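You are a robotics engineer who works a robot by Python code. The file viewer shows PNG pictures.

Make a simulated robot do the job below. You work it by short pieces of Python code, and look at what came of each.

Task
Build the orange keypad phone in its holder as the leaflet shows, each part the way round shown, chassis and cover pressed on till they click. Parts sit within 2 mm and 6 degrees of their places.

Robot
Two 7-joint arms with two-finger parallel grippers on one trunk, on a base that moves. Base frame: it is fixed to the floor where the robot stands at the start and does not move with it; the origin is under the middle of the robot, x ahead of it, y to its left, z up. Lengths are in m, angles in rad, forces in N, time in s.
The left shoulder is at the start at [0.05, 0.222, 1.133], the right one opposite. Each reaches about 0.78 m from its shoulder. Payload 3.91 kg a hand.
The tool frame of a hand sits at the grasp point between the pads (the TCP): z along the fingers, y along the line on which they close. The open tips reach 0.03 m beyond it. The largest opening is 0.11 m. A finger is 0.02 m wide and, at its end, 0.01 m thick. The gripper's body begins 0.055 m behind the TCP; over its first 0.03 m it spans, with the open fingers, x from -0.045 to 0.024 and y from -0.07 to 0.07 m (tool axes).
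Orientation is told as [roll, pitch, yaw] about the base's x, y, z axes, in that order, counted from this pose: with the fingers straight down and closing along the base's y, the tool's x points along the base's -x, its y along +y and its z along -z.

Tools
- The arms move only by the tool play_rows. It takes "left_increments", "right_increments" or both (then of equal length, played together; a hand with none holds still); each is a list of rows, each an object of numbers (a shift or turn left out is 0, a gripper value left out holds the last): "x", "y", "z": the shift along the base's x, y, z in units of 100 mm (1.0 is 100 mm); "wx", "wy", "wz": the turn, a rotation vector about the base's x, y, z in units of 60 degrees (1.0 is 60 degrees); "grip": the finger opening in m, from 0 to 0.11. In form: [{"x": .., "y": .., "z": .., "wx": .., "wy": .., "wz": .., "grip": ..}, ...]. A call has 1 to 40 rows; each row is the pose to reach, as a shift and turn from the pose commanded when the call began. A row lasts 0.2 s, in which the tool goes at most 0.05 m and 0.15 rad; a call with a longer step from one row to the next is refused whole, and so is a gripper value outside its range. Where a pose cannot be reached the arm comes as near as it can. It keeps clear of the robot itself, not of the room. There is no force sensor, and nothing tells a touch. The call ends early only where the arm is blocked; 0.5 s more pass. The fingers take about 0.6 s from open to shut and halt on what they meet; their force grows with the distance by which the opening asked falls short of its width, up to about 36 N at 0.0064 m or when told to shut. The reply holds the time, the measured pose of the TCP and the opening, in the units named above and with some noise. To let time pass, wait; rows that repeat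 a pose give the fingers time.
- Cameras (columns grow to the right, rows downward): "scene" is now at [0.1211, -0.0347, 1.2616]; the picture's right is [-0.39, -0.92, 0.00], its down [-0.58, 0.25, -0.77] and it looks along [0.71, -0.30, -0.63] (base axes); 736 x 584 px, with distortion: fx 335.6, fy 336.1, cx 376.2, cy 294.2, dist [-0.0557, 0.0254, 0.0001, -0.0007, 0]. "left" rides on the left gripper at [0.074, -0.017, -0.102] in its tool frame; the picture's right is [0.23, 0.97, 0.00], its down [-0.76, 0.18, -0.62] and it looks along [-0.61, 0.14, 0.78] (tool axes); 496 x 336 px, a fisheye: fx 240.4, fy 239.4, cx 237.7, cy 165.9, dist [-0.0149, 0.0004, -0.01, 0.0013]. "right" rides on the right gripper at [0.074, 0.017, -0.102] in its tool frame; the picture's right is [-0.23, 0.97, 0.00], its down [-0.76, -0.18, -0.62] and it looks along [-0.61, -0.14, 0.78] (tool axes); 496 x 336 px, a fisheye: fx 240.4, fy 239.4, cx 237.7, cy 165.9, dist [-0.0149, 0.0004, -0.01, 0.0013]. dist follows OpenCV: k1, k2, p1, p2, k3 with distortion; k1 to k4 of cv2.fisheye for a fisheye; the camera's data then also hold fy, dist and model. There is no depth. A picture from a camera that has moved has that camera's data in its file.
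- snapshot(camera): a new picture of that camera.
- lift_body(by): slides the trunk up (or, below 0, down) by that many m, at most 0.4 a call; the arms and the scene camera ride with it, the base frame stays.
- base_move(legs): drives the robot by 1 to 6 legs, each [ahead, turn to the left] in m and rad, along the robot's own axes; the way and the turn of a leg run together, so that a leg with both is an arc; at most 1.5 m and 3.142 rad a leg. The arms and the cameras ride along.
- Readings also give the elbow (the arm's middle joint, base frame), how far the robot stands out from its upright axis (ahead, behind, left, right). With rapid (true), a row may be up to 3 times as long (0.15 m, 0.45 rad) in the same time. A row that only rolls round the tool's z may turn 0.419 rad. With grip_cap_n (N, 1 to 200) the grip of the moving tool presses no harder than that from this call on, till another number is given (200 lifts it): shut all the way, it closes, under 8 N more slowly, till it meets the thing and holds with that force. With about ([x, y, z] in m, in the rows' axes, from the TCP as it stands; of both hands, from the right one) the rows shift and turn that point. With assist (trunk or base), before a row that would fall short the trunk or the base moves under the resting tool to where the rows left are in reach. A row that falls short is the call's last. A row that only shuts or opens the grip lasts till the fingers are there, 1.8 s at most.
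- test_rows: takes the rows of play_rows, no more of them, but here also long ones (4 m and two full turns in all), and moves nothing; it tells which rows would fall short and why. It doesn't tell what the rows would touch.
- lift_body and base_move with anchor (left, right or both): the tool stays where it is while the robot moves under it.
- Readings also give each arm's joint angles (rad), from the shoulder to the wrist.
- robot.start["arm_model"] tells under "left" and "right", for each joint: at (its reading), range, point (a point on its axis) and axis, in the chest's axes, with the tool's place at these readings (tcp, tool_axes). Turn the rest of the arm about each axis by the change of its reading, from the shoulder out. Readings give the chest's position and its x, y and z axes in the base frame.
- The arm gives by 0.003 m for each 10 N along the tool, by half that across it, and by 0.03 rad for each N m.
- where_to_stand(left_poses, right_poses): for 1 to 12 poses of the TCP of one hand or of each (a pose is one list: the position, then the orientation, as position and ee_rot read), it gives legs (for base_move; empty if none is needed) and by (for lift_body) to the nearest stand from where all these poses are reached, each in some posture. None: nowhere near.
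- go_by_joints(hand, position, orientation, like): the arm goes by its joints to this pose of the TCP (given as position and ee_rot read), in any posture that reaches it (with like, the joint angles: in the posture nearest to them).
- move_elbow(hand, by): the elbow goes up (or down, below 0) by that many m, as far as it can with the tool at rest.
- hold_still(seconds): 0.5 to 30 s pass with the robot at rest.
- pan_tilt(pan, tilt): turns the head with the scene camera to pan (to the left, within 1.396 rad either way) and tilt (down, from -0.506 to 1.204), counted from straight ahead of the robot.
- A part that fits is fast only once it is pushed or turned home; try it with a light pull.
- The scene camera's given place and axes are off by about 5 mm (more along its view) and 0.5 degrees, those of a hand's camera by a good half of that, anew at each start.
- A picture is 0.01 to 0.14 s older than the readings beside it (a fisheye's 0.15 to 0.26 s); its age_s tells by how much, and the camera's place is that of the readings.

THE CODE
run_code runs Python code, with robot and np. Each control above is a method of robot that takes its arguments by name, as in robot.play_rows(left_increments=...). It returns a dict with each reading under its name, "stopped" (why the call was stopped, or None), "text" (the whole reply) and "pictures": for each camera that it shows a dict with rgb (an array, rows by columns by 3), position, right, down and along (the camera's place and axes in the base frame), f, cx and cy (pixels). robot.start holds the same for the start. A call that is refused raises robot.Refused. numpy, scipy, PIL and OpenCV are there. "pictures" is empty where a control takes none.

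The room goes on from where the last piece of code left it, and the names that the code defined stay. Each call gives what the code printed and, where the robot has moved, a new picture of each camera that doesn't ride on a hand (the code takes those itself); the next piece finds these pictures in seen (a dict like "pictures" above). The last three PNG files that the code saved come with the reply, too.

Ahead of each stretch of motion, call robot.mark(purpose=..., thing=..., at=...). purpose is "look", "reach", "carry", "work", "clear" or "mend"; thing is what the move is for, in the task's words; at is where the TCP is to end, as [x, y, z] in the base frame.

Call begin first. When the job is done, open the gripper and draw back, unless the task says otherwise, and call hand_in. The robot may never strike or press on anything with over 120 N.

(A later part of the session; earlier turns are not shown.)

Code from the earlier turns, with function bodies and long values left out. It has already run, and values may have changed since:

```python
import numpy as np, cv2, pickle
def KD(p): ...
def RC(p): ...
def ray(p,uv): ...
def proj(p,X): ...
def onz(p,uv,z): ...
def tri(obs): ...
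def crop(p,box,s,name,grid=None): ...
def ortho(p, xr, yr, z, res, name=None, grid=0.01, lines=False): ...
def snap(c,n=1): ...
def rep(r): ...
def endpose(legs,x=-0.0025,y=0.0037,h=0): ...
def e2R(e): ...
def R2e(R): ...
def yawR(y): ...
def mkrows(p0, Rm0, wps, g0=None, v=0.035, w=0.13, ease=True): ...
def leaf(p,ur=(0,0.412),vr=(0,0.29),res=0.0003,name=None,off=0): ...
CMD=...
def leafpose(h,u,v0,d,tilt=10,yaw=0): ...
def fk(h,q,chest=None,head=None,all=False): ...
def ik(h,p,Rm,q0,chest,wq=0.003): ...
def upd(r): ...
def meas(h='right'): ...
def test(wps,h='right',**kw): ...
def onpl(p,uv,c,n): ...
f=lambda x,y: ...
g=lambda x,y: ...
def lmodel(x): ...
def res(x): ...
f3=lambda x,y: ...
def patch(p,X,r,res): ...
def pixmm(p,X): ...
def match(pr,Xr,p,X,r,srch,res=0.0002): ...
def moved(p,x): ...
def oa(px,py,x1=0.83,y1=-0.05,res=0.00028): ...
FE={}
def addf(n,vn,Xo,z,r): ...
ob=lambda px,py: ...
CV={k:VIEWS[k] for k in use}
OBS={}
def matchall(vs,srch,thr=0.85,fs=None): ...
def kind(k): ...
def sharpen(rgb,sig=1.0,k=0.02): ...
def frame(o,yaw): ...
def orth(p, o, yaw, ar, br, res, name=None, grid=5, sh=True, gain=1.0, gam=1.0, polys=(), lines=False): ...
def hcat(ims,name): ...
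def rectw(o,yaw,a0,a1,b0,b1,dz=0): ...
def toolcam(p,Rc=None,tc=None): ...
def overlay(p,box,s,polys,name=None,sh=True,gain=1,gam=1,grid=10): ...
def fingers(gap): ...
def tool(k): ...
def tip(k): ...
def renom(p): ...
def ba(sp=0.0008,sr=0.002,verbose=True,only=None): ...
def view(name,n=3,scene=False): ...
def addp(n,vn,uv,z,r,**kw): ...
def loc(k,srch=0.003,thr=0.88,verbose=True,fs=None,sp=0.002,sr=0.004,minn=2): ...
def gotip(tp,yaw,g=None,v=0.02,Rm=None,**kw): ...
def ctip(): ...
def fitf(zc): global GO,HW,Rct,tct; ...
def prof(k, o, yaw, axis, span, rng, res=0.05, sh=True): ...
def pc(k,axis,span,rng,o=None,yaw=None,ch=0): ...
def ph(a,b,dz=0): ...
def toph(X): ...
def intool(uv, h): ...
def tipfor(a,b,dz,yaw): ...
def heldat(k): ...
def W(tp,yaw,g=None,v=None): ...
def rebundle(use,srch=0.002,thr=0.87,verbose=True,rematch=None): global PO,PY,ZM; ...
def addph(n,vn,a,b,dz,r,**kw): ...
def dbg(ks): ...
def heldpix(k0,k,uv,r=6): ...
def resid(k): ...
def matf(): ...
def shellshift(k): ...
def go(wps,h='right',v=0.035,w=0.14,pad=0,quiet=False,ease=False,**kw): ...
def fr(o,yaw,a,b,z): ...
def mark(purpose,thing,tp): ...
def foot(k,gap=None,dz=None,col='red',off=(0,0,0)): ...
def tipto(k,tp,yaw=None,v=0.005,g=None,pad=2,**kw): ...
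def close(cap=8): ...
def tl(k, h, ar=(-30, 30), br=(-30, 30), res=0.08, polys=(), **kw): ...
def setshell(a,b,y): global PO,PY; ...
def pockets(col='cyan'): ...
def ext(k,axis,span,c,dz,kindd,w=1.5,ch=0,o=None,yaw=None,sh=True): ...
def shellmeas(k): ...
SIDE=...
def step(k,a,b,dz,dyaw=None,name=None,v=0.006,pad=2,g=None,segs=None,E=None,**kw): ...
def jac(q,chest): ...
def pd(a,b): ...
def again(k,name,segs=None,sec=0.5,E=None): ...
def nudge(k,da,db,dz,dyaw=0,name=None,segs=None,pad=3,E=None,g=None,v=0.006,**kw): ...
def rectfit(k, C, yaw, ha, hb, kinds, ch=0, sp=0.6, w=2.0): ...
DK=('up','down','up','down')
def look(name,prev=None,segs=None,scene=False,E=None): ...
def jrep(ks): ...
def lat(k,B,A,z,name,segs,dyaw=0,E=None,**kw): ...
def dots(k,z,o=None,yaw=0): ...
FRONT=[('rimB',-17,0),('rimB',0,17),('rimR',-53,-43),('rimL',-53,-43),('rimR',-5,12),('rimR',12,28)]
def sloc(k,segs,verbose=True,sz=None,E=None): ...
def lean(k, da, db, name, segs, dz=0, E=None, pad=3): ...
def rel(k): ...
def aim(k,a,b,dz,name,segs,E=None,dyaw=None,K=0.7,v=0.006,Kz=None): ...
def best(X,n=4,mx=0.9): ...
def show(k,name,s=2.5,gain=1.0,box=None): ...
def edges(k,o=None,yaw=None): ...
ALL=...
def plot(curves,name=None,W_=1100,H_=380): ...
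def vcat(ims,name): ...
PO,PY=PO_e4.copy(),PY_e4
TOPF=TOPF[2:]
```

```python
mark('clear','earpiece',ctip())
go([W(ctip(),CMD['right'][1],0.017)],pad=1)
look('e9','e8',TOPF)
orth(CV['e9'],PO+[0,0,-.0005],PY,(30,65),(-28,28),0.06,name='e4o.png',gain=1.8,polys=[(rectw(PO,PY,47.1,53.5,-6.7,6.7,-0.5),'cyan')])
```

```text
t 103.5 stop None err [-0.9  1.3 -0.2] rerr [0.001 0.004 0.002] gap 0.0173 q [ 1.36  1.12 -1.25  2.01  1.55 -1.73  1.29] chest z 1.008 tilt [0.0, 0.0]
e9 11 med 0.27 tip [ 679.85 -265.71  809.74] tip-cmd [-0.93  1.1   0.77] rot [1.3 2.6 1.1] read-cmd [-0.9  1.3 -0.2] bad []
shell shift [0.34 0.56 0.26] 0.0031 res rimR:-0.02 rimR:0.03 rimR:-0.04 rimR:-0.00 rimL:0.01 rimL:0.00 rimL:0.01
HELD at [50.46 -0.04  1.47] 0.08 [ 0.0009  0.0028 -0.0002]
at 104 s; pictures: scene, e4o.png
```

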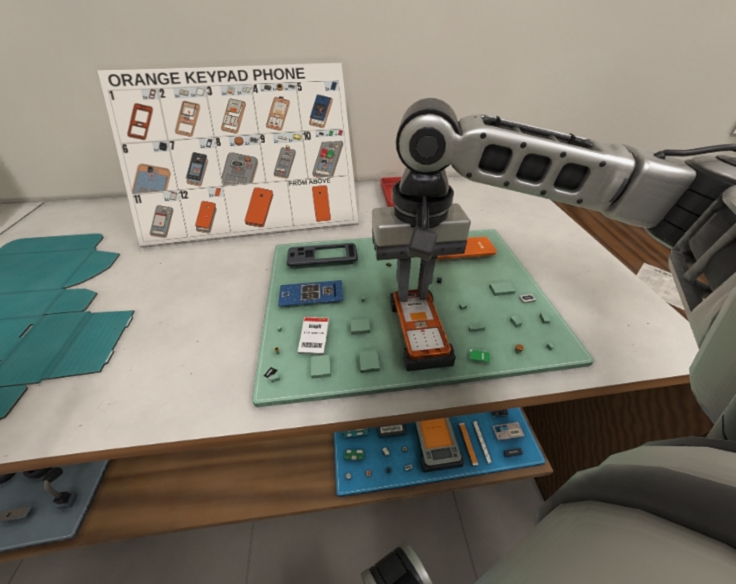

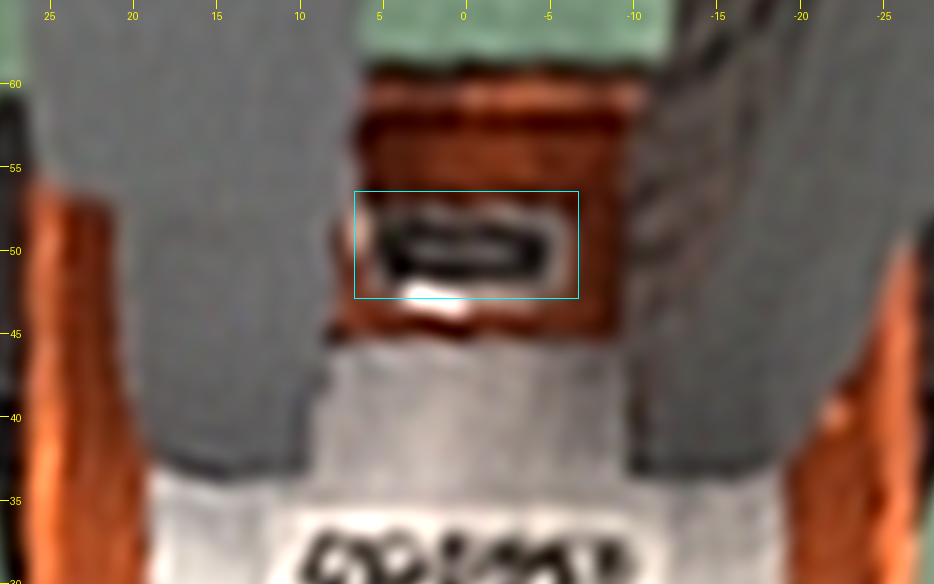

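```python
yw=-0.99; T=fr([786.6,-267.9],yw,6.3,0,798.5)+[0.8,0,0]
c=ctip()
wps=[W(c+[0,0,10],CMD['right'][1],0.017,0.015),W([730,-268,826],-0.55,0.016),W(T+[-4,0,12],yw,0.016),W(T,yw,0.016,0.015)]
print(test(wps))
mark('reach','charging jack',[T[0],T[1],790])
r=go(wps,pad=2)
look('j1')
show('j1','e1.png')
orth(CV['j1'],[.7866,-.2679,.7915],yw,(-15,20),(-22,22),0.05,name='e1o.png',polys=foot('j1',dz=791.5),gain=1.3)
```

```text
every row is in reach
t 105.8 stop None err [ 1.7  0.9 -1.5] rerr [0.    0.005 0.   ] gap 0.0167 q [ 1.41  0.91 -1.29  1.49  1.46 -1.72  1.79] chest z 1.0043 tilt [-0.0001, 0.0]
j1 3 med 0.06 tip [ 790.64 -272.89  798.15] tip-cmd [-0.21  0.28 -0.35] rot [-4.2  2.8 -4.4] read-cmd [ 1.7  0.9 -1.5] bad []
at 106 s; pictures: scene, e1.png, e1o.png
```

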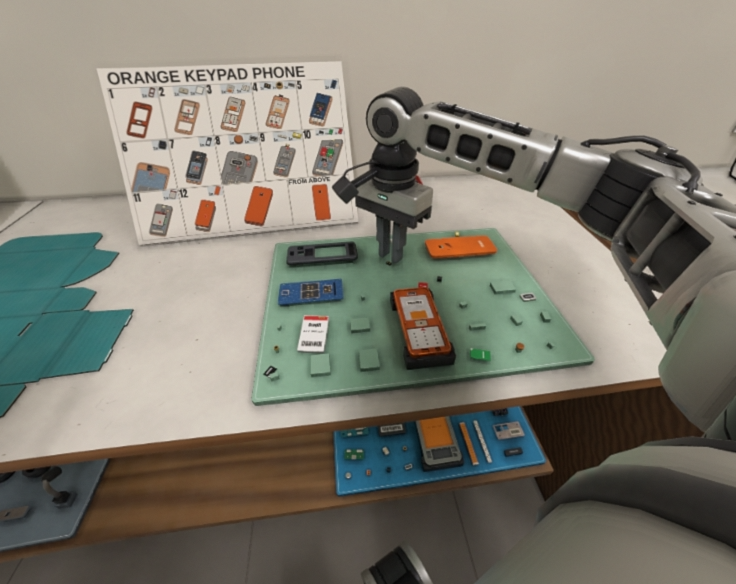

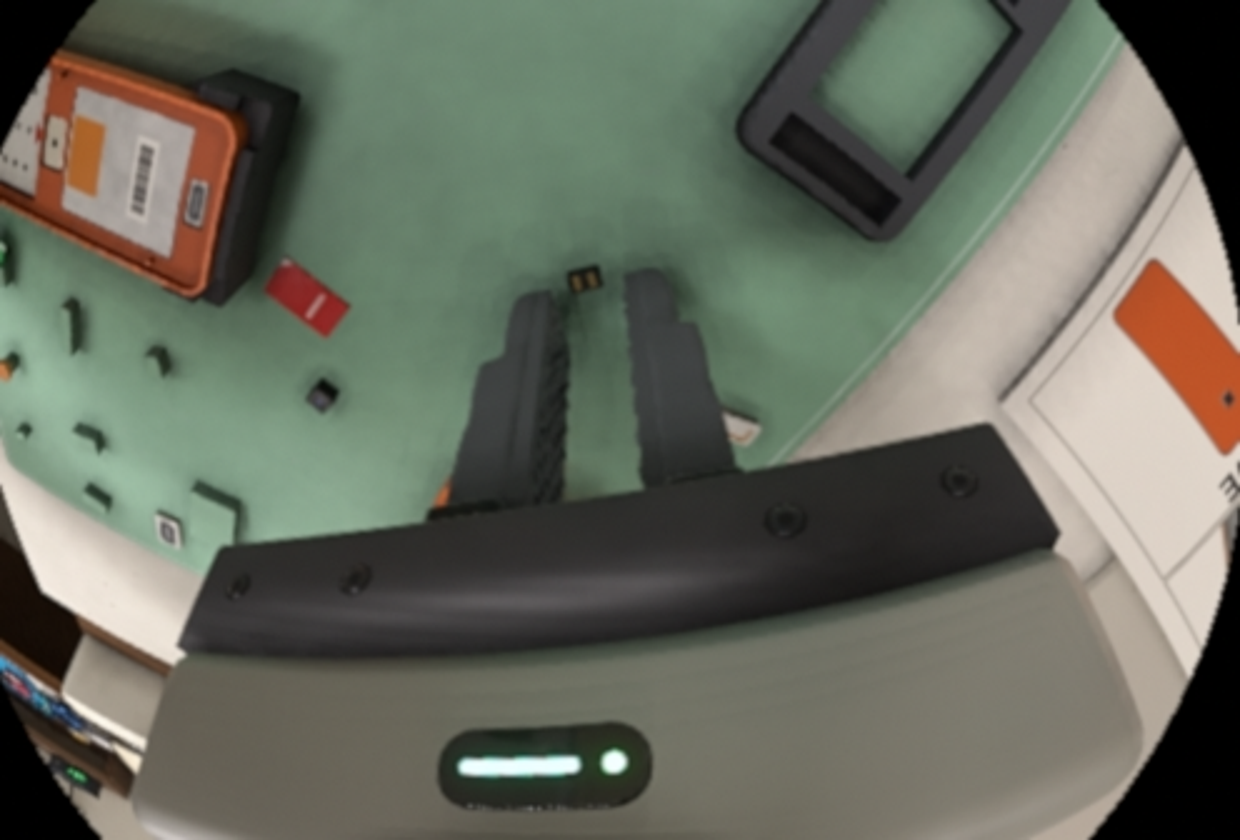

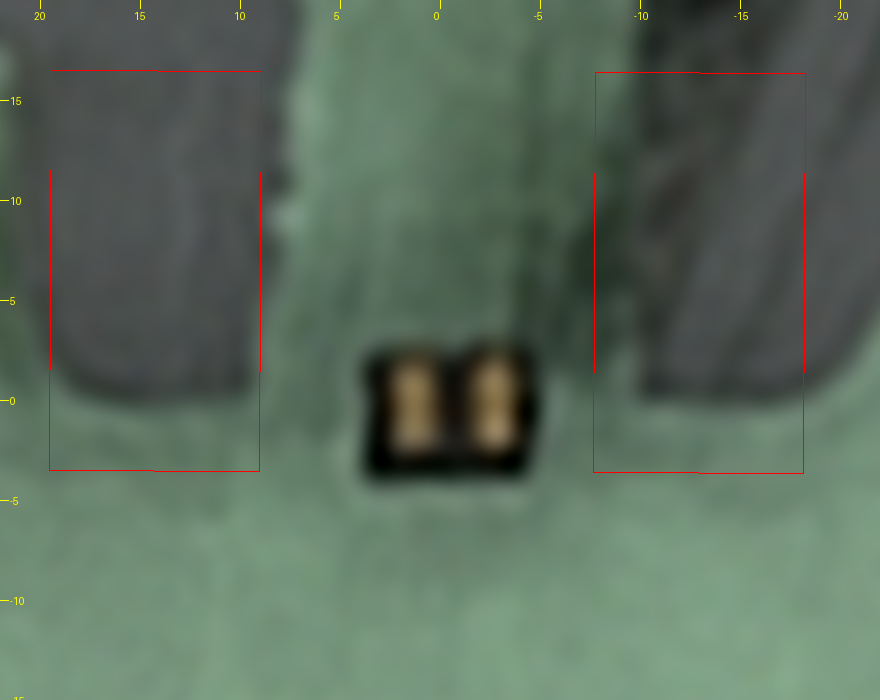

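```python
print(FE['ear'],FE['rsim'],FE['p_k3'])
sloc('e4',TOPF)
addph('p_lab','e4',30.3,0,-0.85,0.008,n=3) if False else None
def addl(nm,k,a,b,dz,r):
    addph(nm,k,a,b,dz,r); FE[nm]['n']=3
addl('p_tab1','e4',13.5,9,-0.85,0.005); addl('p_tab2','e4',13.5,-11,-0.85,0.005)
addl('p_nv','e4',-8.9,0,-0.85,0.006); addl('p_lab','e4',28,0,-0.85,0.006); addl('p_tri','e4',-18.5,0,-1.6,0.005)
loc('j1'); print([n for n in FE if ('j1',n) in OBS])
for n in FE:
    if ('j1',n) in OBS: print(n,(proj(CV['j1'],FE[n]['X'])[0]-OBS[('j1',n)]).round(2))
```

```text
{'ref': 'v2', 'uv': array([241.27964213, 163.71245389]), 'X': array([ 0.78662013, -0.26789363,  0.79018362]), 'r': 0.006, 'sd': array([0.00051482, 0.00042111, 0.00068176]), 'n': 8, 'sz': 0.1} {'ref': 'v2', 'uv': array([177.72885315, 115.22086339]), 'X': array([ 0.71390699, -0.29963881,  0.78947171]), 'r': 0.007, 'sd': array([0.00041938, 0.0003985 , 0.00067519]), 'n': 5, 'sz': 0.1} {'ref': 'n5', 'uv': array([194.65720564,  67.32313573]), 'X': array([ 0.58314817, -0.2680275 ,  0.80778629]), 'r': 0.004, 'sz': 0.1, 'sd': array([0.00041992, 0.00042509, 0.00103113]), 'n': 2, 'gone': True}
shell shift [0.34 0.73 0.2 ] 0.0024 res rimR:0.01 rimR:0.00 rimR:0.02 rimR:-0.01 rimL:-0.01 rimL:-0.04 rimL:0.02
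j1 7 med 0.17 tip [ 790.68 -272.76  798.15] tip-cmd [-0.18  0.41 -0.35] rot [-3.2  5.5 -5.5] read-cmd [ 1.7  0.9 -1.5] bad []
['rsim', 'spk', 'c_ant', 'p_tab1', 'p_tab2', 'p_lab', 'p_tri']
rsim [0.15 0.14]
spk [0.15 0.09]
c_ant [-0.14  0.09]
p_tab1 [-0.05 -0.1 ]
p_tab2 [-0.07 -0.32]
p_lab [ 0.07 -0.1 ]
p_tri [-0.31  0.18]
at 106 s; pictures: none, as the robot has not moved
```

```python
C0=fr([786.6,-267.9],yw,-0.3,-0.65,791.8)
def cent(k,C,yaw,ar,br,wv,thr=0.4,res=0.05):
    aa=np.arange(ar[0],ar[1]+1e-6,res); bb=np.arange(br[0],br[1]+1e-6,res); A_,B_=np.meshgrid(aa,bb,indexing='ij')
    _,ea,eb=frame([0,0,0],yaw); X=(np.array(C)+A_[...,None]*ea+B_[...,None]*eb)/1000
    uv=proj(CV[k],X.reshape(-1,3)).astype(np.float32)
    import cv2
    I=cv2.remap(CV[k]['rgb'].astype(np.float32),uv[:,0].reshape(A_.shape),uv[:,1].reshape(A_.shape),cv2.INTER_CUBIC)@np.array(wv,float)
    I=(I-I.min())/(I.max()-I.min()); w=np.clip(I-thr,0,None); w/=w.sum()
    a,b=(w*A_).sum(),(w*B_).sum(); cov=np.cov(np.c_[A_.ravel(),B_.ravel()].T,aweights=w.ravel())
    return a,b,cov
l=cent('j1',C0,yw,(-3,3),(0,3.5),[1,0,-1]); r_=cent('j1',C0,yw,(-3,3),(-3.5,0),[1,0,-1]); print(l[:2],r_[:2])
C=fr(C0,yw,(l[0]+r_[0])/2,(l[1]+r_[1])/2,791.8); print(C)
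rectfit('j1',fr(C,yw,-0.7,0.1,791.8),yw,3.3,4.3,DK,ch=1,w=1.2)
yj=yw+0.02
T=fr(C,yj,6.2,0,790.3)
FE['ear']['gone']=True
tipto('j1',T,yaw=yj,v=0.008,g=0.014,pad=2)
look('j2','j1')
orth(CV['j2'],C/1000,yj,(-12,20),(-22,22),0.05,name='e1o.png',polys=foot('j2'),gain=1.3)
```

```text
(np.float64(-0.11815745439666125), np.float64(2.0003117377566717)) (np.float64(-0.11205243231210826), np.float64(-1.9032463672646875))
[ 785.86939383 -267.8829805   791.8       ]
j1 C [ 785.78 -267.44  791.8 ] yaw -0.9907 size 6.81 8.62 {'+a': (3.5, 3.3), '-a': (-3.38, -3.44), '+b': (4.34, 4.26), '-b': (-4.2, -4.44)}
move [-1.3  -0.24 -7.85]
t 107.1 stop None err [ 0.2  1.4 -1.7] rerr [-0.001  0.003 -0.002] gap 0.0137 q [ 1.39  0.92 -1.29  1.5   1.45 -1.7   1.77] chest z 1.0043 tilt [0.0, 0.0]
j2 6 med 0.15 tip [ 788.87 -273.44  789.67] tip-cmd [-0.68 -0.03 -0.99] rot [-4.5  1.8 -2.4] read-cmd [ 0.2  1.4 -1.7] bad []
at 107 s; pictures: scene, e1o.png
```

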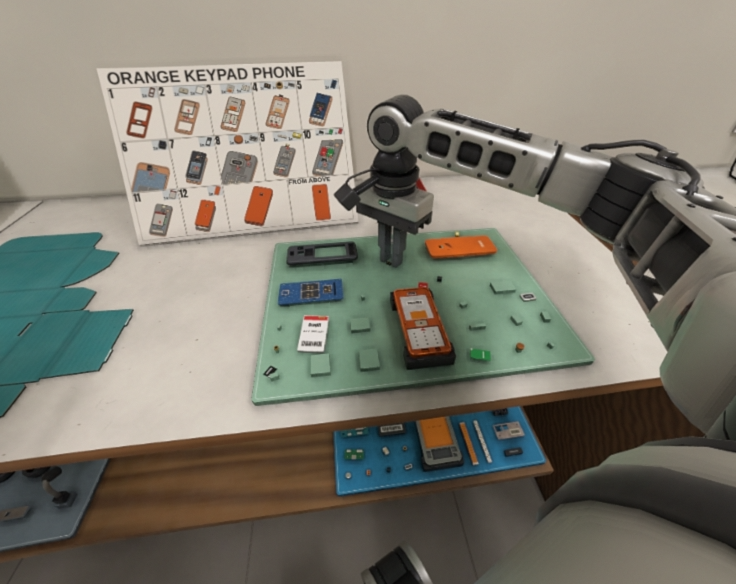

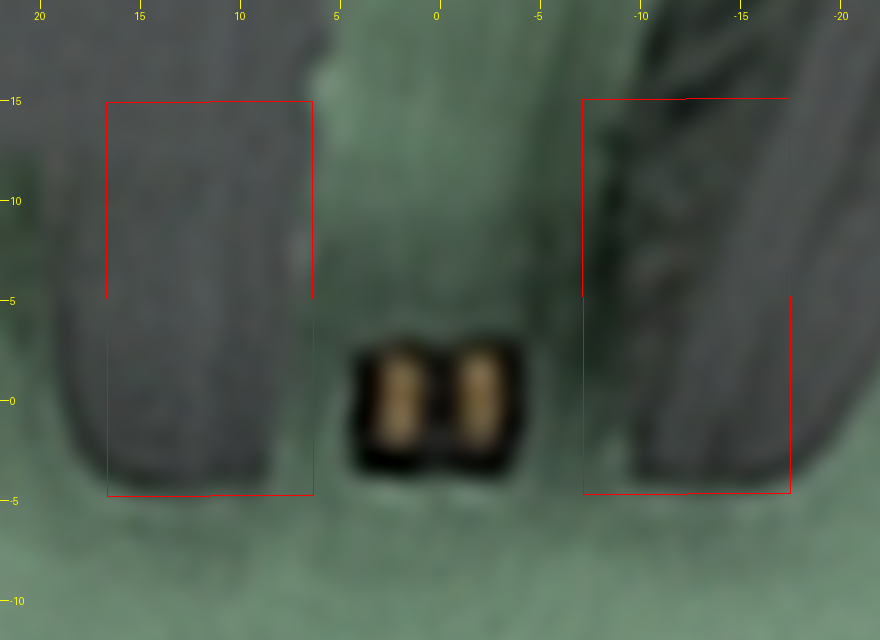

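```python
close(7)
look('j3','j2')
h=791.8-tip('j3')[2]*1000; print(h)
tl('j3',h,(-15,10),(-16,16),0.04,name='e3t.png',gain=1.4)
def jk(k,C0,yaw=0):
    l=cent(k,C0,yaw,(-3,3),(0,3.3),[1,0,-1]); r_=cent(k,C0,yaw,(-3,3),(-3.3,0),[1,0,-1]); print(np.round(l[:2],2),np.round(r_[:2],2))
    C=fr(C0,yaw,(l[0]+r_[0])/2,(l[1]+r_[1])/2,C0[2]); print(C.round(2)); return C
Cj=jk('j3_t',np.array([-6.3,0,h]))
rectfit('j3_t',Cj+[-0.7,0,0],0,3.3,4.2,DK,ch=1,w=1.2)
```

```text
t 107.9 stop None err [ 0.2  1.4 -1.7] rerr [-0.001  0.003 -0.002] gap 0.008 q [ 1.39  0.92 -1.29  1.5   1.45 -1.7   1.77] chest z 1.0043 tilt [0.0, 0.0]
j3 6 med 0.14 tip [ 788.9  -273.39  789.72] tip-cmd [-0.66  0.02 -0.94] rot [-4.2  1.7 -2.7] read-cmd [ 0.2  1.4 -1.7] bad []
2.0814176602647194
[1.39 1.16] [ 1.03 -2.46]
[-5.09 -0.65  2.08]
j3_t C [-5.63 -0.66  2.08] yaw -0.0503 size 7.12 7.94 {'+a': (3.52, 3.54), '-a': (-3.5, -3.68), '+b': (4.19, 3.73), '-b': (-4.11, -3.85)}
at 108 s; pictures: scene, e3t.png
```

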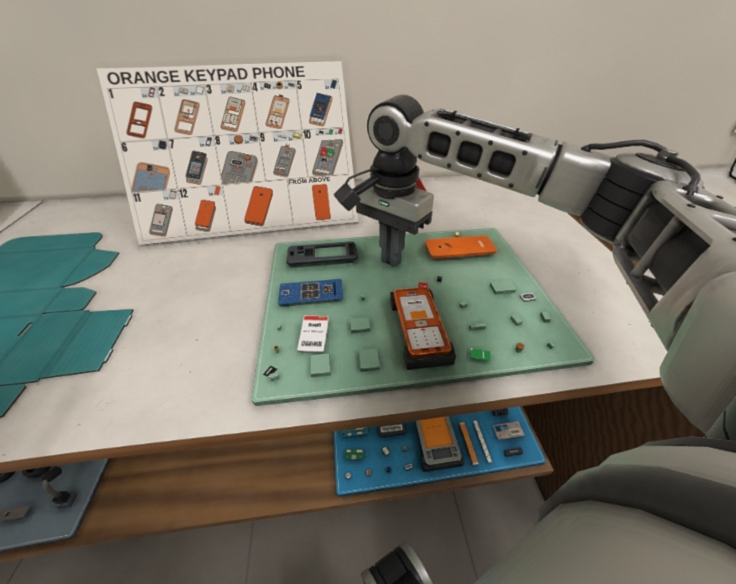

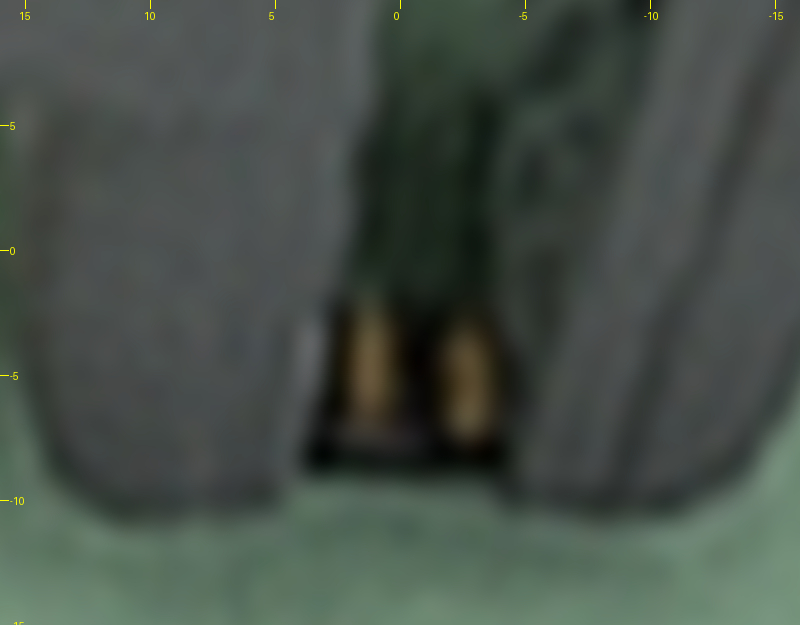

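```python
look('j3b','j3')
ims=[tl(k,h,(-15,6),(-12,12),0.04,gain=1.8,grid=1) for k in ['j2','j3','j3b']]
hcat(ims,'e3t.png')
for k in ['j2','j3','j3b']:
    Cj=jk(k+'_t',np.array([-5.5,0,h])); Cj=jk(k+'_t',Cj)
```

```text
j3b 6 med 0.14 tip [ 788.9  -273.39  789.73] tip-cmd [-0.65  0.02 -0.92] rot [-4.2  1.7 -2.7] read-cmd [ 0.2  1.4 -1.7] bad []
[-0.64  2.45] [-0.5  -1.32]
[-6.07  0.57  2.08]
[-0.08  2.05] [ 0.07 -1.88]
[-6.08  0.65  2.08]
[0.76 1.15] [ 0.26 -2.51]
[-4.99 -0.68  2.08]
[0.26 1.81] [-0.27 -2.07]
[-4.99 -0.81  2.08]
[0.75 1.14] [ 0.28 -2.52]
[-4.99 -0.69  2.08]
[0.25 1.81] [-0.25 -2.04]
[-4.99 -0.81  2.08]
at 108 s; pictures: e3t.png
```

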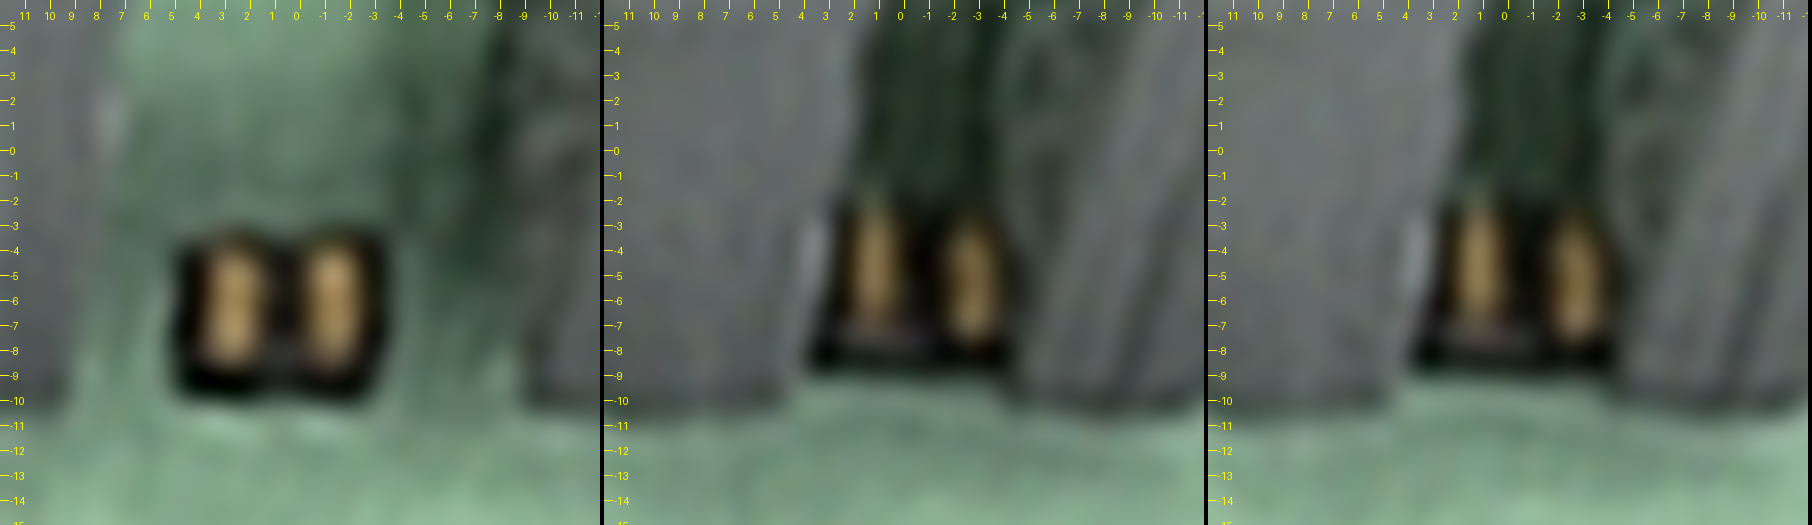

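```python
mark('mend','charging jack',ctip())
go([W(ctip(),CMD['right'][1],0.0118)],pad=2)
look('j4','j3')
ims=[tl(k,h,(-15,6),(-12,12),0.04,gain=1.8,grid=1) for k in ['j2','j3','j4']]
hcat(ims,'e3t.png')
Cj=jk('j4_t',np.array([-5.5,0,h])); Cj=jk('j4_t',Cj)
```

```text
t 108.7 stop None err [ 0.2  1.4 -1.7] rerr [-0.001  0.003 -0.002] gap 0.0119 q [ 1.39  0.92 -1.29  1.5   1.45 -1.7   1.77] chest z 1.0043 tilt [0.0, 0.0]
j4 6 med 0.13 tip [ 788.87 -273.42  789.7 ] tip-cmd [-0.68 -0.02 -0.95] rot [-4.4  1.7 -2.5] read-cmd [ 0.2  1.4 -1.7] bad []
[-0.61  2.3 ] [-0.42 -1.57]
[-6.02  0.36  2.08]
[-0.1  2. ] [ 0.09 -1.94]
[-6.02  0.39  2.08]
at 109 s; pictures: scene, e3t.png
```

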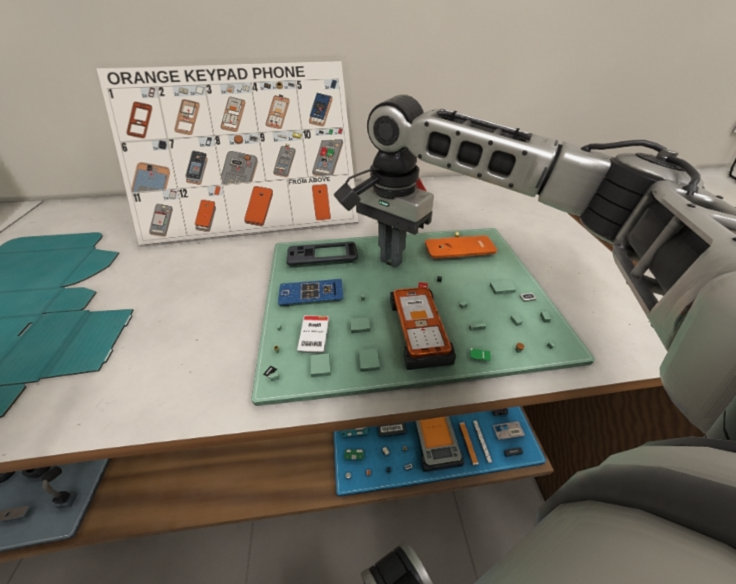

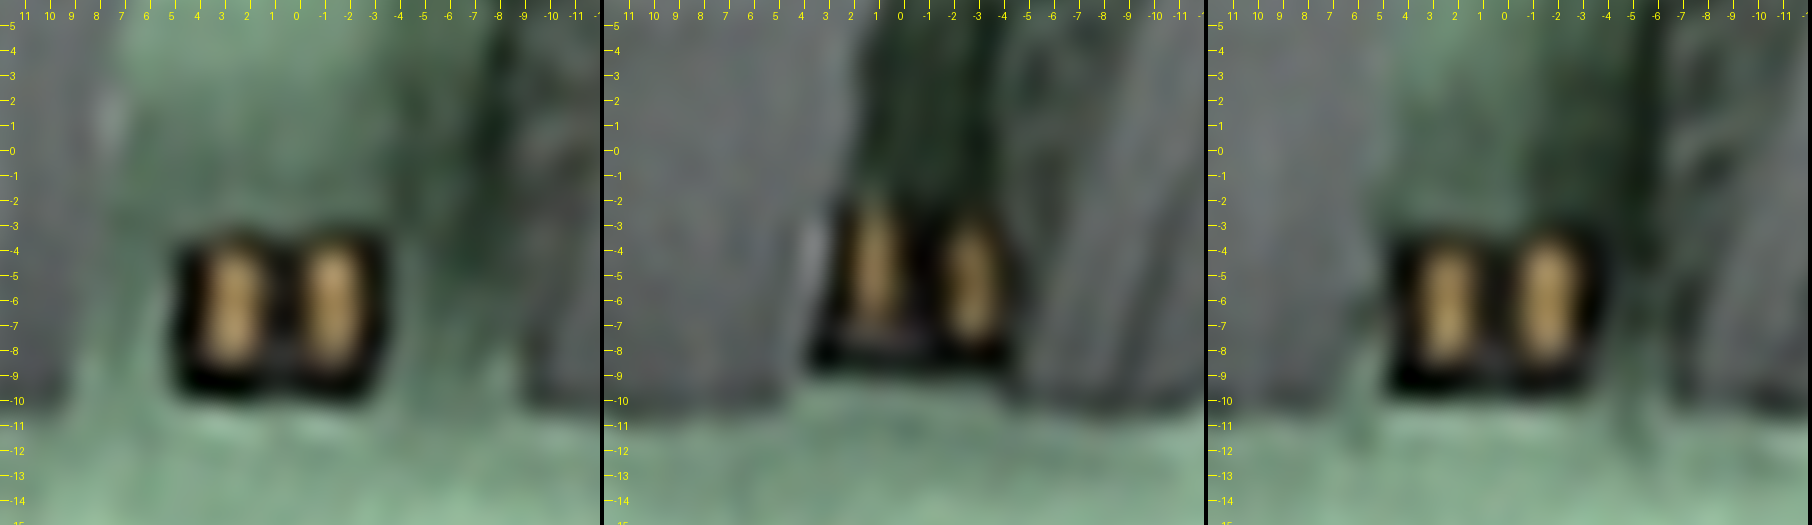

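```python
mark('reach','charging jack',ctip())
close(3.5)
look('j5','j4')
ims=[tl(k,h,(-15,6),(-12,12),0.04,gain=1.8,grid=1) for k in ['j3','j4','j5']]
hcat(ims,'e3t.png')
Cj=jk('j5_t',np.array([-5.5,0,h])); Cj=jk('j5_t',Cj)
```

```text
t 109.3 stop None err [ 0.2  1.4 -1.7] rerr [-0.001  0.003 -0.002] gap 0.0081 q [ 1.39  0.92 -1.29  1.5   1.45 -1.7   1.77] chest z 1.0043 tilt [0.0, 0.0]
j5 6 med 0.14 tip [ 788.89 -273.44  789.73] tip-cmd [-0.67 -0.03 -0.93] rot [-4.3  1.7 -2.8] read-cmd [ 0.2  1.4 -1.7] bad []
[0.05 1.71] [-0.11 -2.22]
[-5.53 -0.25  2.08]
[0.08 1.97] [-0.08 -1.98]
[-5.53 -0.26  2.08]
at 109 s; pictures: scene, e3t.png
```

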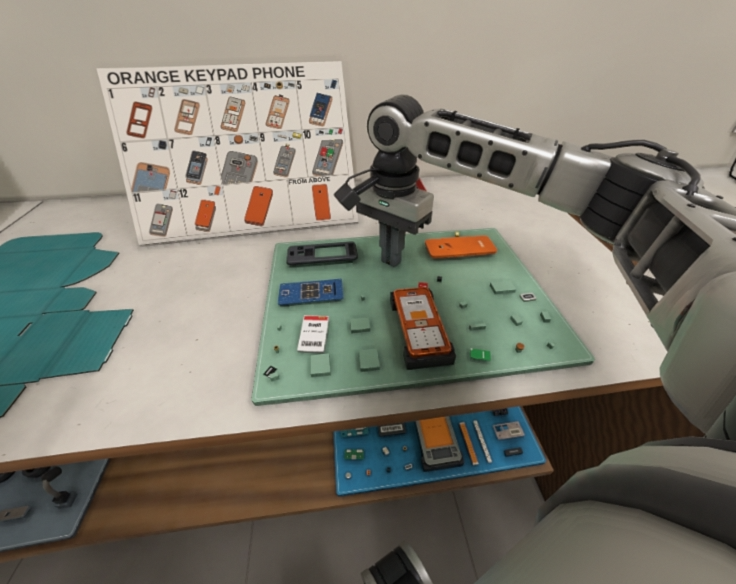

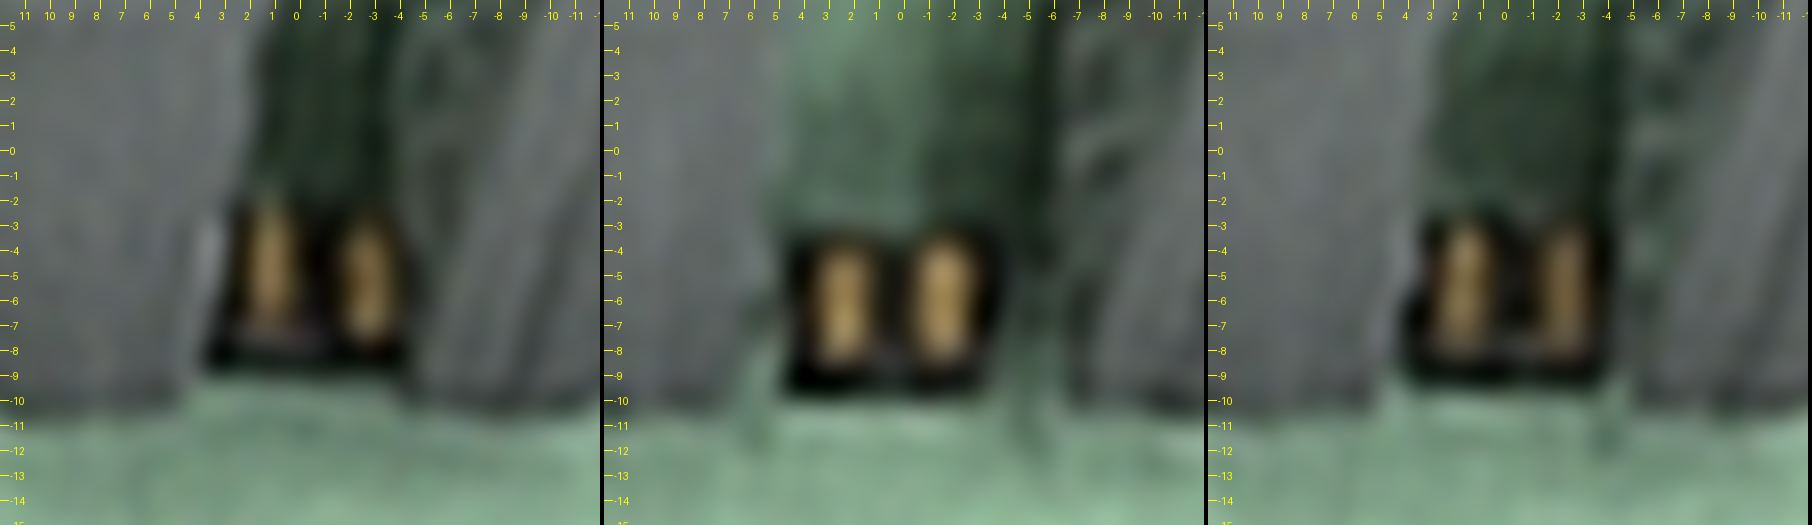

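```python
A=[];B=[];A2=[]
for k,sg in [('k13',FRONT[:4]),('d6',SIDE[:9]),('v3',ALL),('n6',FRONT[:4])]:
    sloc(k,sg,sz=0.3)
    print(k,toph(CV[k]['position']*1000).round(0))
    s,a=prof(k,PO+[0,0,-.0005],PY,'a',(3.5,8.5),(-63,-47),0.05,sh=True); A.append((s,a[:,0]))
    s,a=prof(k,PO+[0,0,-.0005],PY,'a',(-11.5,-8.5),(-63,-47),0.05,sh=True); A2.append((s,a[:,0]))
    s,a=prof(k,PO+[0,0,-.0005],PY,'b',(-56,-53),(-16,14),0.05,sh=True); B.append((s,a[:,0]))
sloc('e9',TOPF)
vcat([plot(A,H_=300),plot(A2,H_=300),plot(B,H_=300)],'pl.png')
```

```text
shell shift [0.34 0.37 0.25] 0.0008 res rimB:-0.00 rimB:0.00 rimR:-0.02 rimL:0.02
k13 [-106.   16.  136.]
shell shift [0.24 0.92 0.51] -0.0012 res rimR:0.00 rimR:-0.00 rimR:0.02 rimR:-0.04 rimR:0.02 rimL:0.01 rimT:0.04 rimB:-0.01 rimB:-0.03
d6 [  5. -72. 134.]
shell shift [-0.07  0.06  0.12] 0.002 res rimB:-0.03 rimB:0.49 rimT:-0.01 rimT:-0.07 rimR:-0.02 rimR:-0.01 rimR:0.07 rimL:0.03 rimL:-0.02 rimL:-0.04
v3 [-58.   2. 163.]
shell shift [-0.31 -0.13  0.21] 0.0003 res rimB:-0.00 rimB:0.00 rimR:-0.04 rimL:0.04
n6 [-82.  16. 135.]
shell shift [-0.31  0.55  0.23] 0.0036 res rimR:0.01 rimR:0.04 rimR:-0.04 rimR:-0.01 rimL:-1.04 rimL:0.05 rimL:0.02 rimL:0.00
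at 109 s; pictures: pl.png
```

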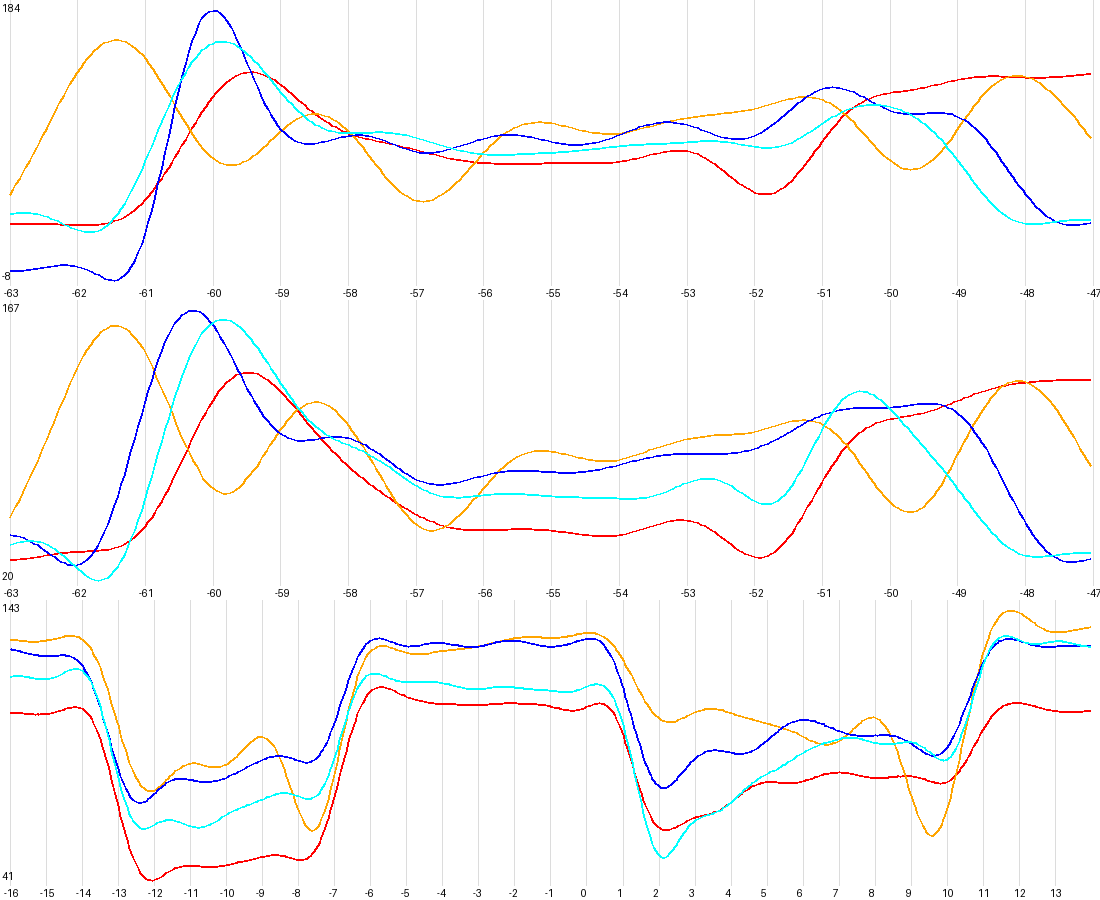

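```python
setshell(0.34,0.5,0.002)
HELD=np.array([6.05,0,-2.5])
T=tipfor(-54.35,5.97,4.6,PY)-np.array([-0.6,0.7,-0.3]); c=ctip()
wps=[W(c+[0,0,20],CMD['right'][1],None,0.02),W([755,-268,828],-0.75),W(T+[14,-2,12],PY),W(T,PY,None,0.012)]
print(test(wps))
mark('carry','charging jack',tipfor(-54.35,5.97,0,PY))
go(wps,pad=3)
BOTF=[('rimB',-17,0),('rimB',0,17),('rimR',-53,-43),('rimR',-43,-30),('rimR',-10,12),('rimL',-53,-48)]
look('j6',None,BOTF)
show('j6','e4.png')
PK=lambda:[(rectw(PO,PY,-57.5,-51.2,1.3,10.65,-0.5),'cyan'),(rectw(PO,PY,-57.5,-51.2,-13.15,-6.85,-0.5),'cyan')]
orth(CV['j6'],PO+[0,0,-.0005],PY,(-66,-30),(-32,32),0.06,name='e4o.png',gain=1.4,polys=PK())
tl('j6',2.08);Cj=jk('j6_t',np.array([-5.5,0,2.08]))
```

```text
every row is in reach
t 112.0 stop None err [-0.3  0.3 -0.3] rerr [-0.001  0.002  0.003] gap 0.008 q [ 1.4   1.18 -1.26  2.36  1.64 -1.73  1.6 ] chest z 1.0052 tilt [0.0, 0.0]
j6 11 med 0.19 tip [ 587.98 -244.73  815.88] tip-cmd [-1.04 -0.35  1.58] rot [ 0.2 -3.1  1.2] read-cmd [-0.3  0.3 -0.3] bad ['bat_r']
shell shift [0.44 0.05 0.14] -0.0036 res rimB:0.06 rimB:-0.06 rimR:0.01 rimR:-0.09 rimL:0.07
HELD at [-54.73   4.99   8.82] 6.33 [ 0.0007 -0.003   0.0068]
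[0.13 1.84] [ 0.65 -2.22]
[-5.11 -0.19  2.08]
at 112 s; pictures: scene, e4.png, e4o.png
```

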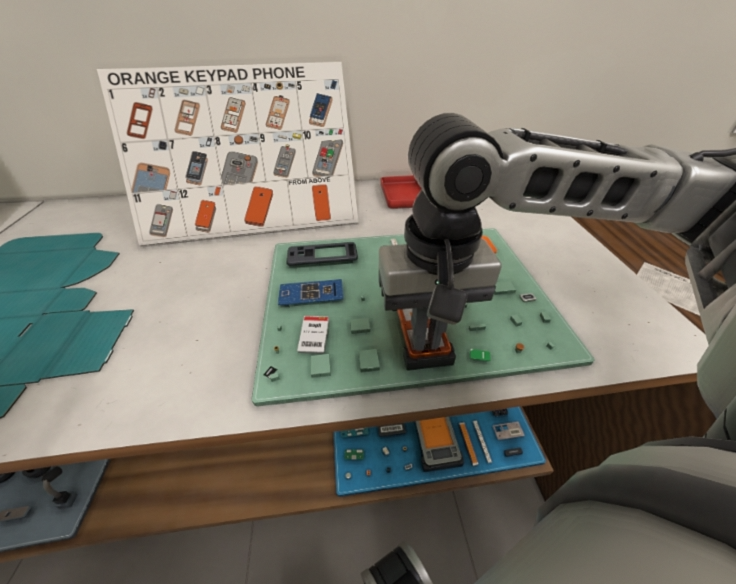

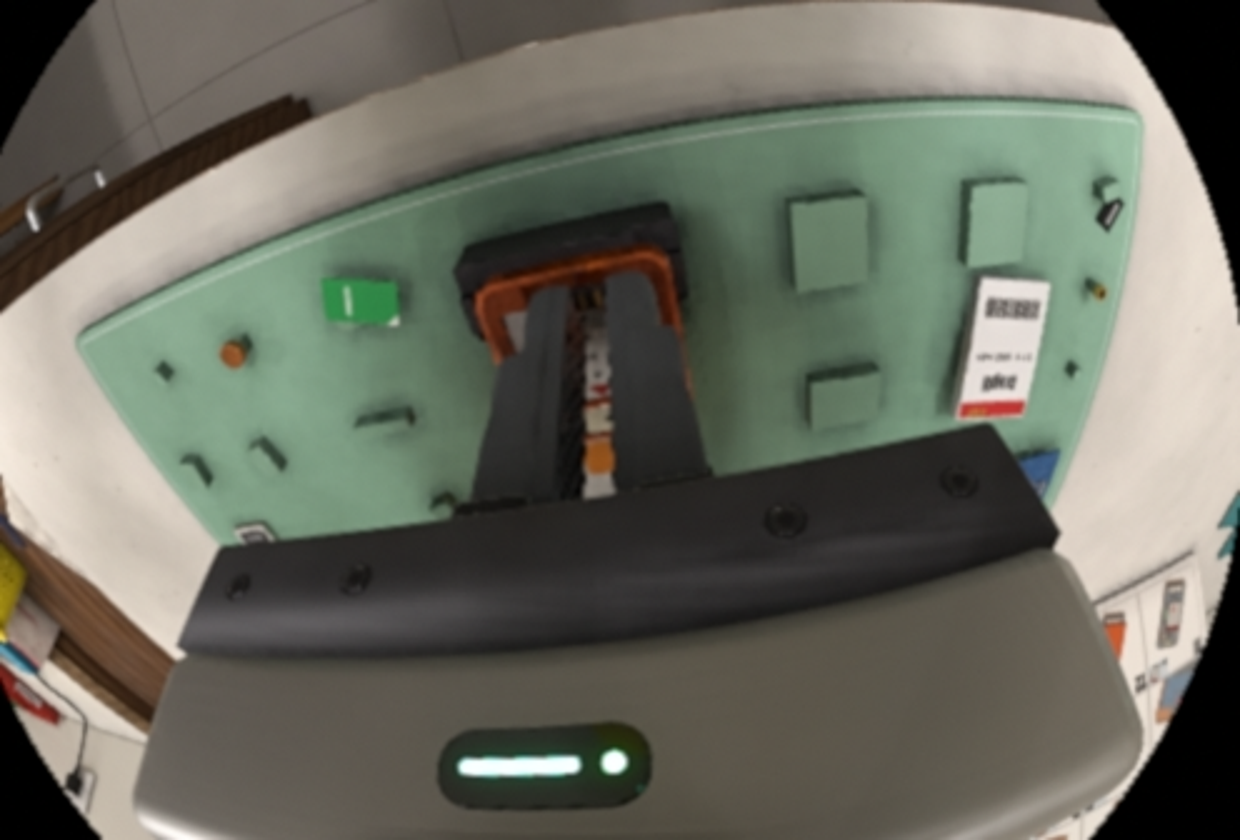

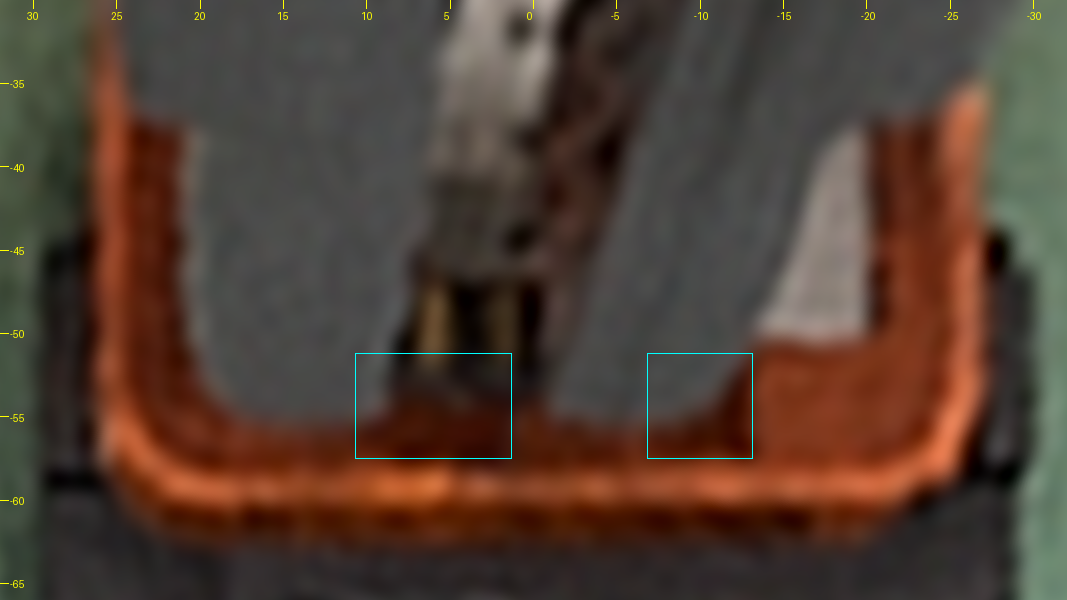

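```python
ims=[tl(k,2.08,(-15,6),(-12,12),0.04,gain=g_,grid=1) for k,g_ in [('j4',1.8),('j5',1.8),('j6',2.6)]]
hcat(ims,'e3t.png')
Cj=cent('j6_t',np.array([-5.5,0,2.08]),0,(-3.2,3.2),(0.5,3),[0,1,-1]);print(Cj[:2])
Cj=cent('j6_t',np.array([-5.5,0,2.08]),0,(-3.2,3.2),(-3.2,-1),[0,1,-1]);print(Cj[:2])
BOTF=[('rimB',-17,-6),('rimB',-6,5),('rimB',7,17),('rimR',-53,-46),('rimR',-46,-39),('rimL',-53,-46),('rimL',-46,-39)]
sloc('j6',BOTF); print(heldat('j6'))
```

```text
(np.float64(0.08436154789471129), np.float64(1.8143920666202367))
(np.float64(0.3970632006894961), np.float64(-2.0964814102189937))
shell shift [0.45 0.5  0.12] 0.0046 res rimB:0.03 rimB:-0.08 rimB:0.04 rimR:-0.06 rimR:0.08 rimL:0.03 rimL:-0.04
(array([-54.7 ,   4.99,   8.84]), np.float64(6.36), array([ 0.0007, -0.003 , -0.0015]))
at 112 s; pictures: e3t.png
```

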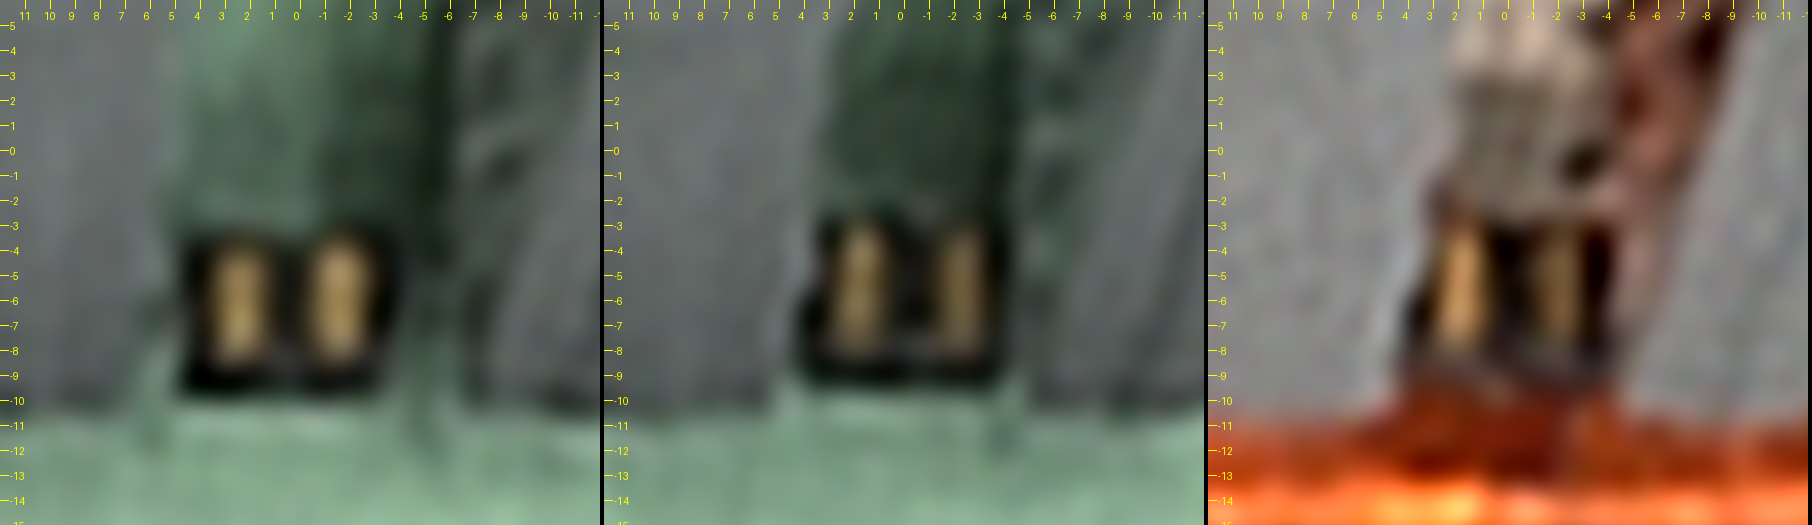

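```python
HELD=np.array([5.85,0,-2.5]); SER=['j6']; rel('j6')
aim('j6',-54.3,5.97,0.8,'j7',BOTF)
orth(CV['j7'],PO+[0,0,-.0005],PY,(-66,-36),(-32,32),0.06,name='e4o.png',gain=1.6,polys=PK())
```

```text
aim [ 0.2   0.98 -5.56]
j7 10 med 0.15 tip [ 588.71 -242.96  810.75] tip-cmd [-0.68  0.49  2.01] rot [ 0.9 -1.3  0.4] read-cmd [0.3 1.3 1.3] bad ['sd']
shell shift [ 0.55  0.37 -0.04] 0.0047 res rimB:0.01 rimB:-0.05 rimB:0.05 rimR:-0.05 rimR:0.19 rimL:-0.02 rimL:-0.06
HELD at [-54.18   7.     3.89] 1.39 [ 0.0011 -0.0011 -0.0022]
tilt [0.0, 0.0] 112.9
at 113 s; pictures: scene, e4o.png
```

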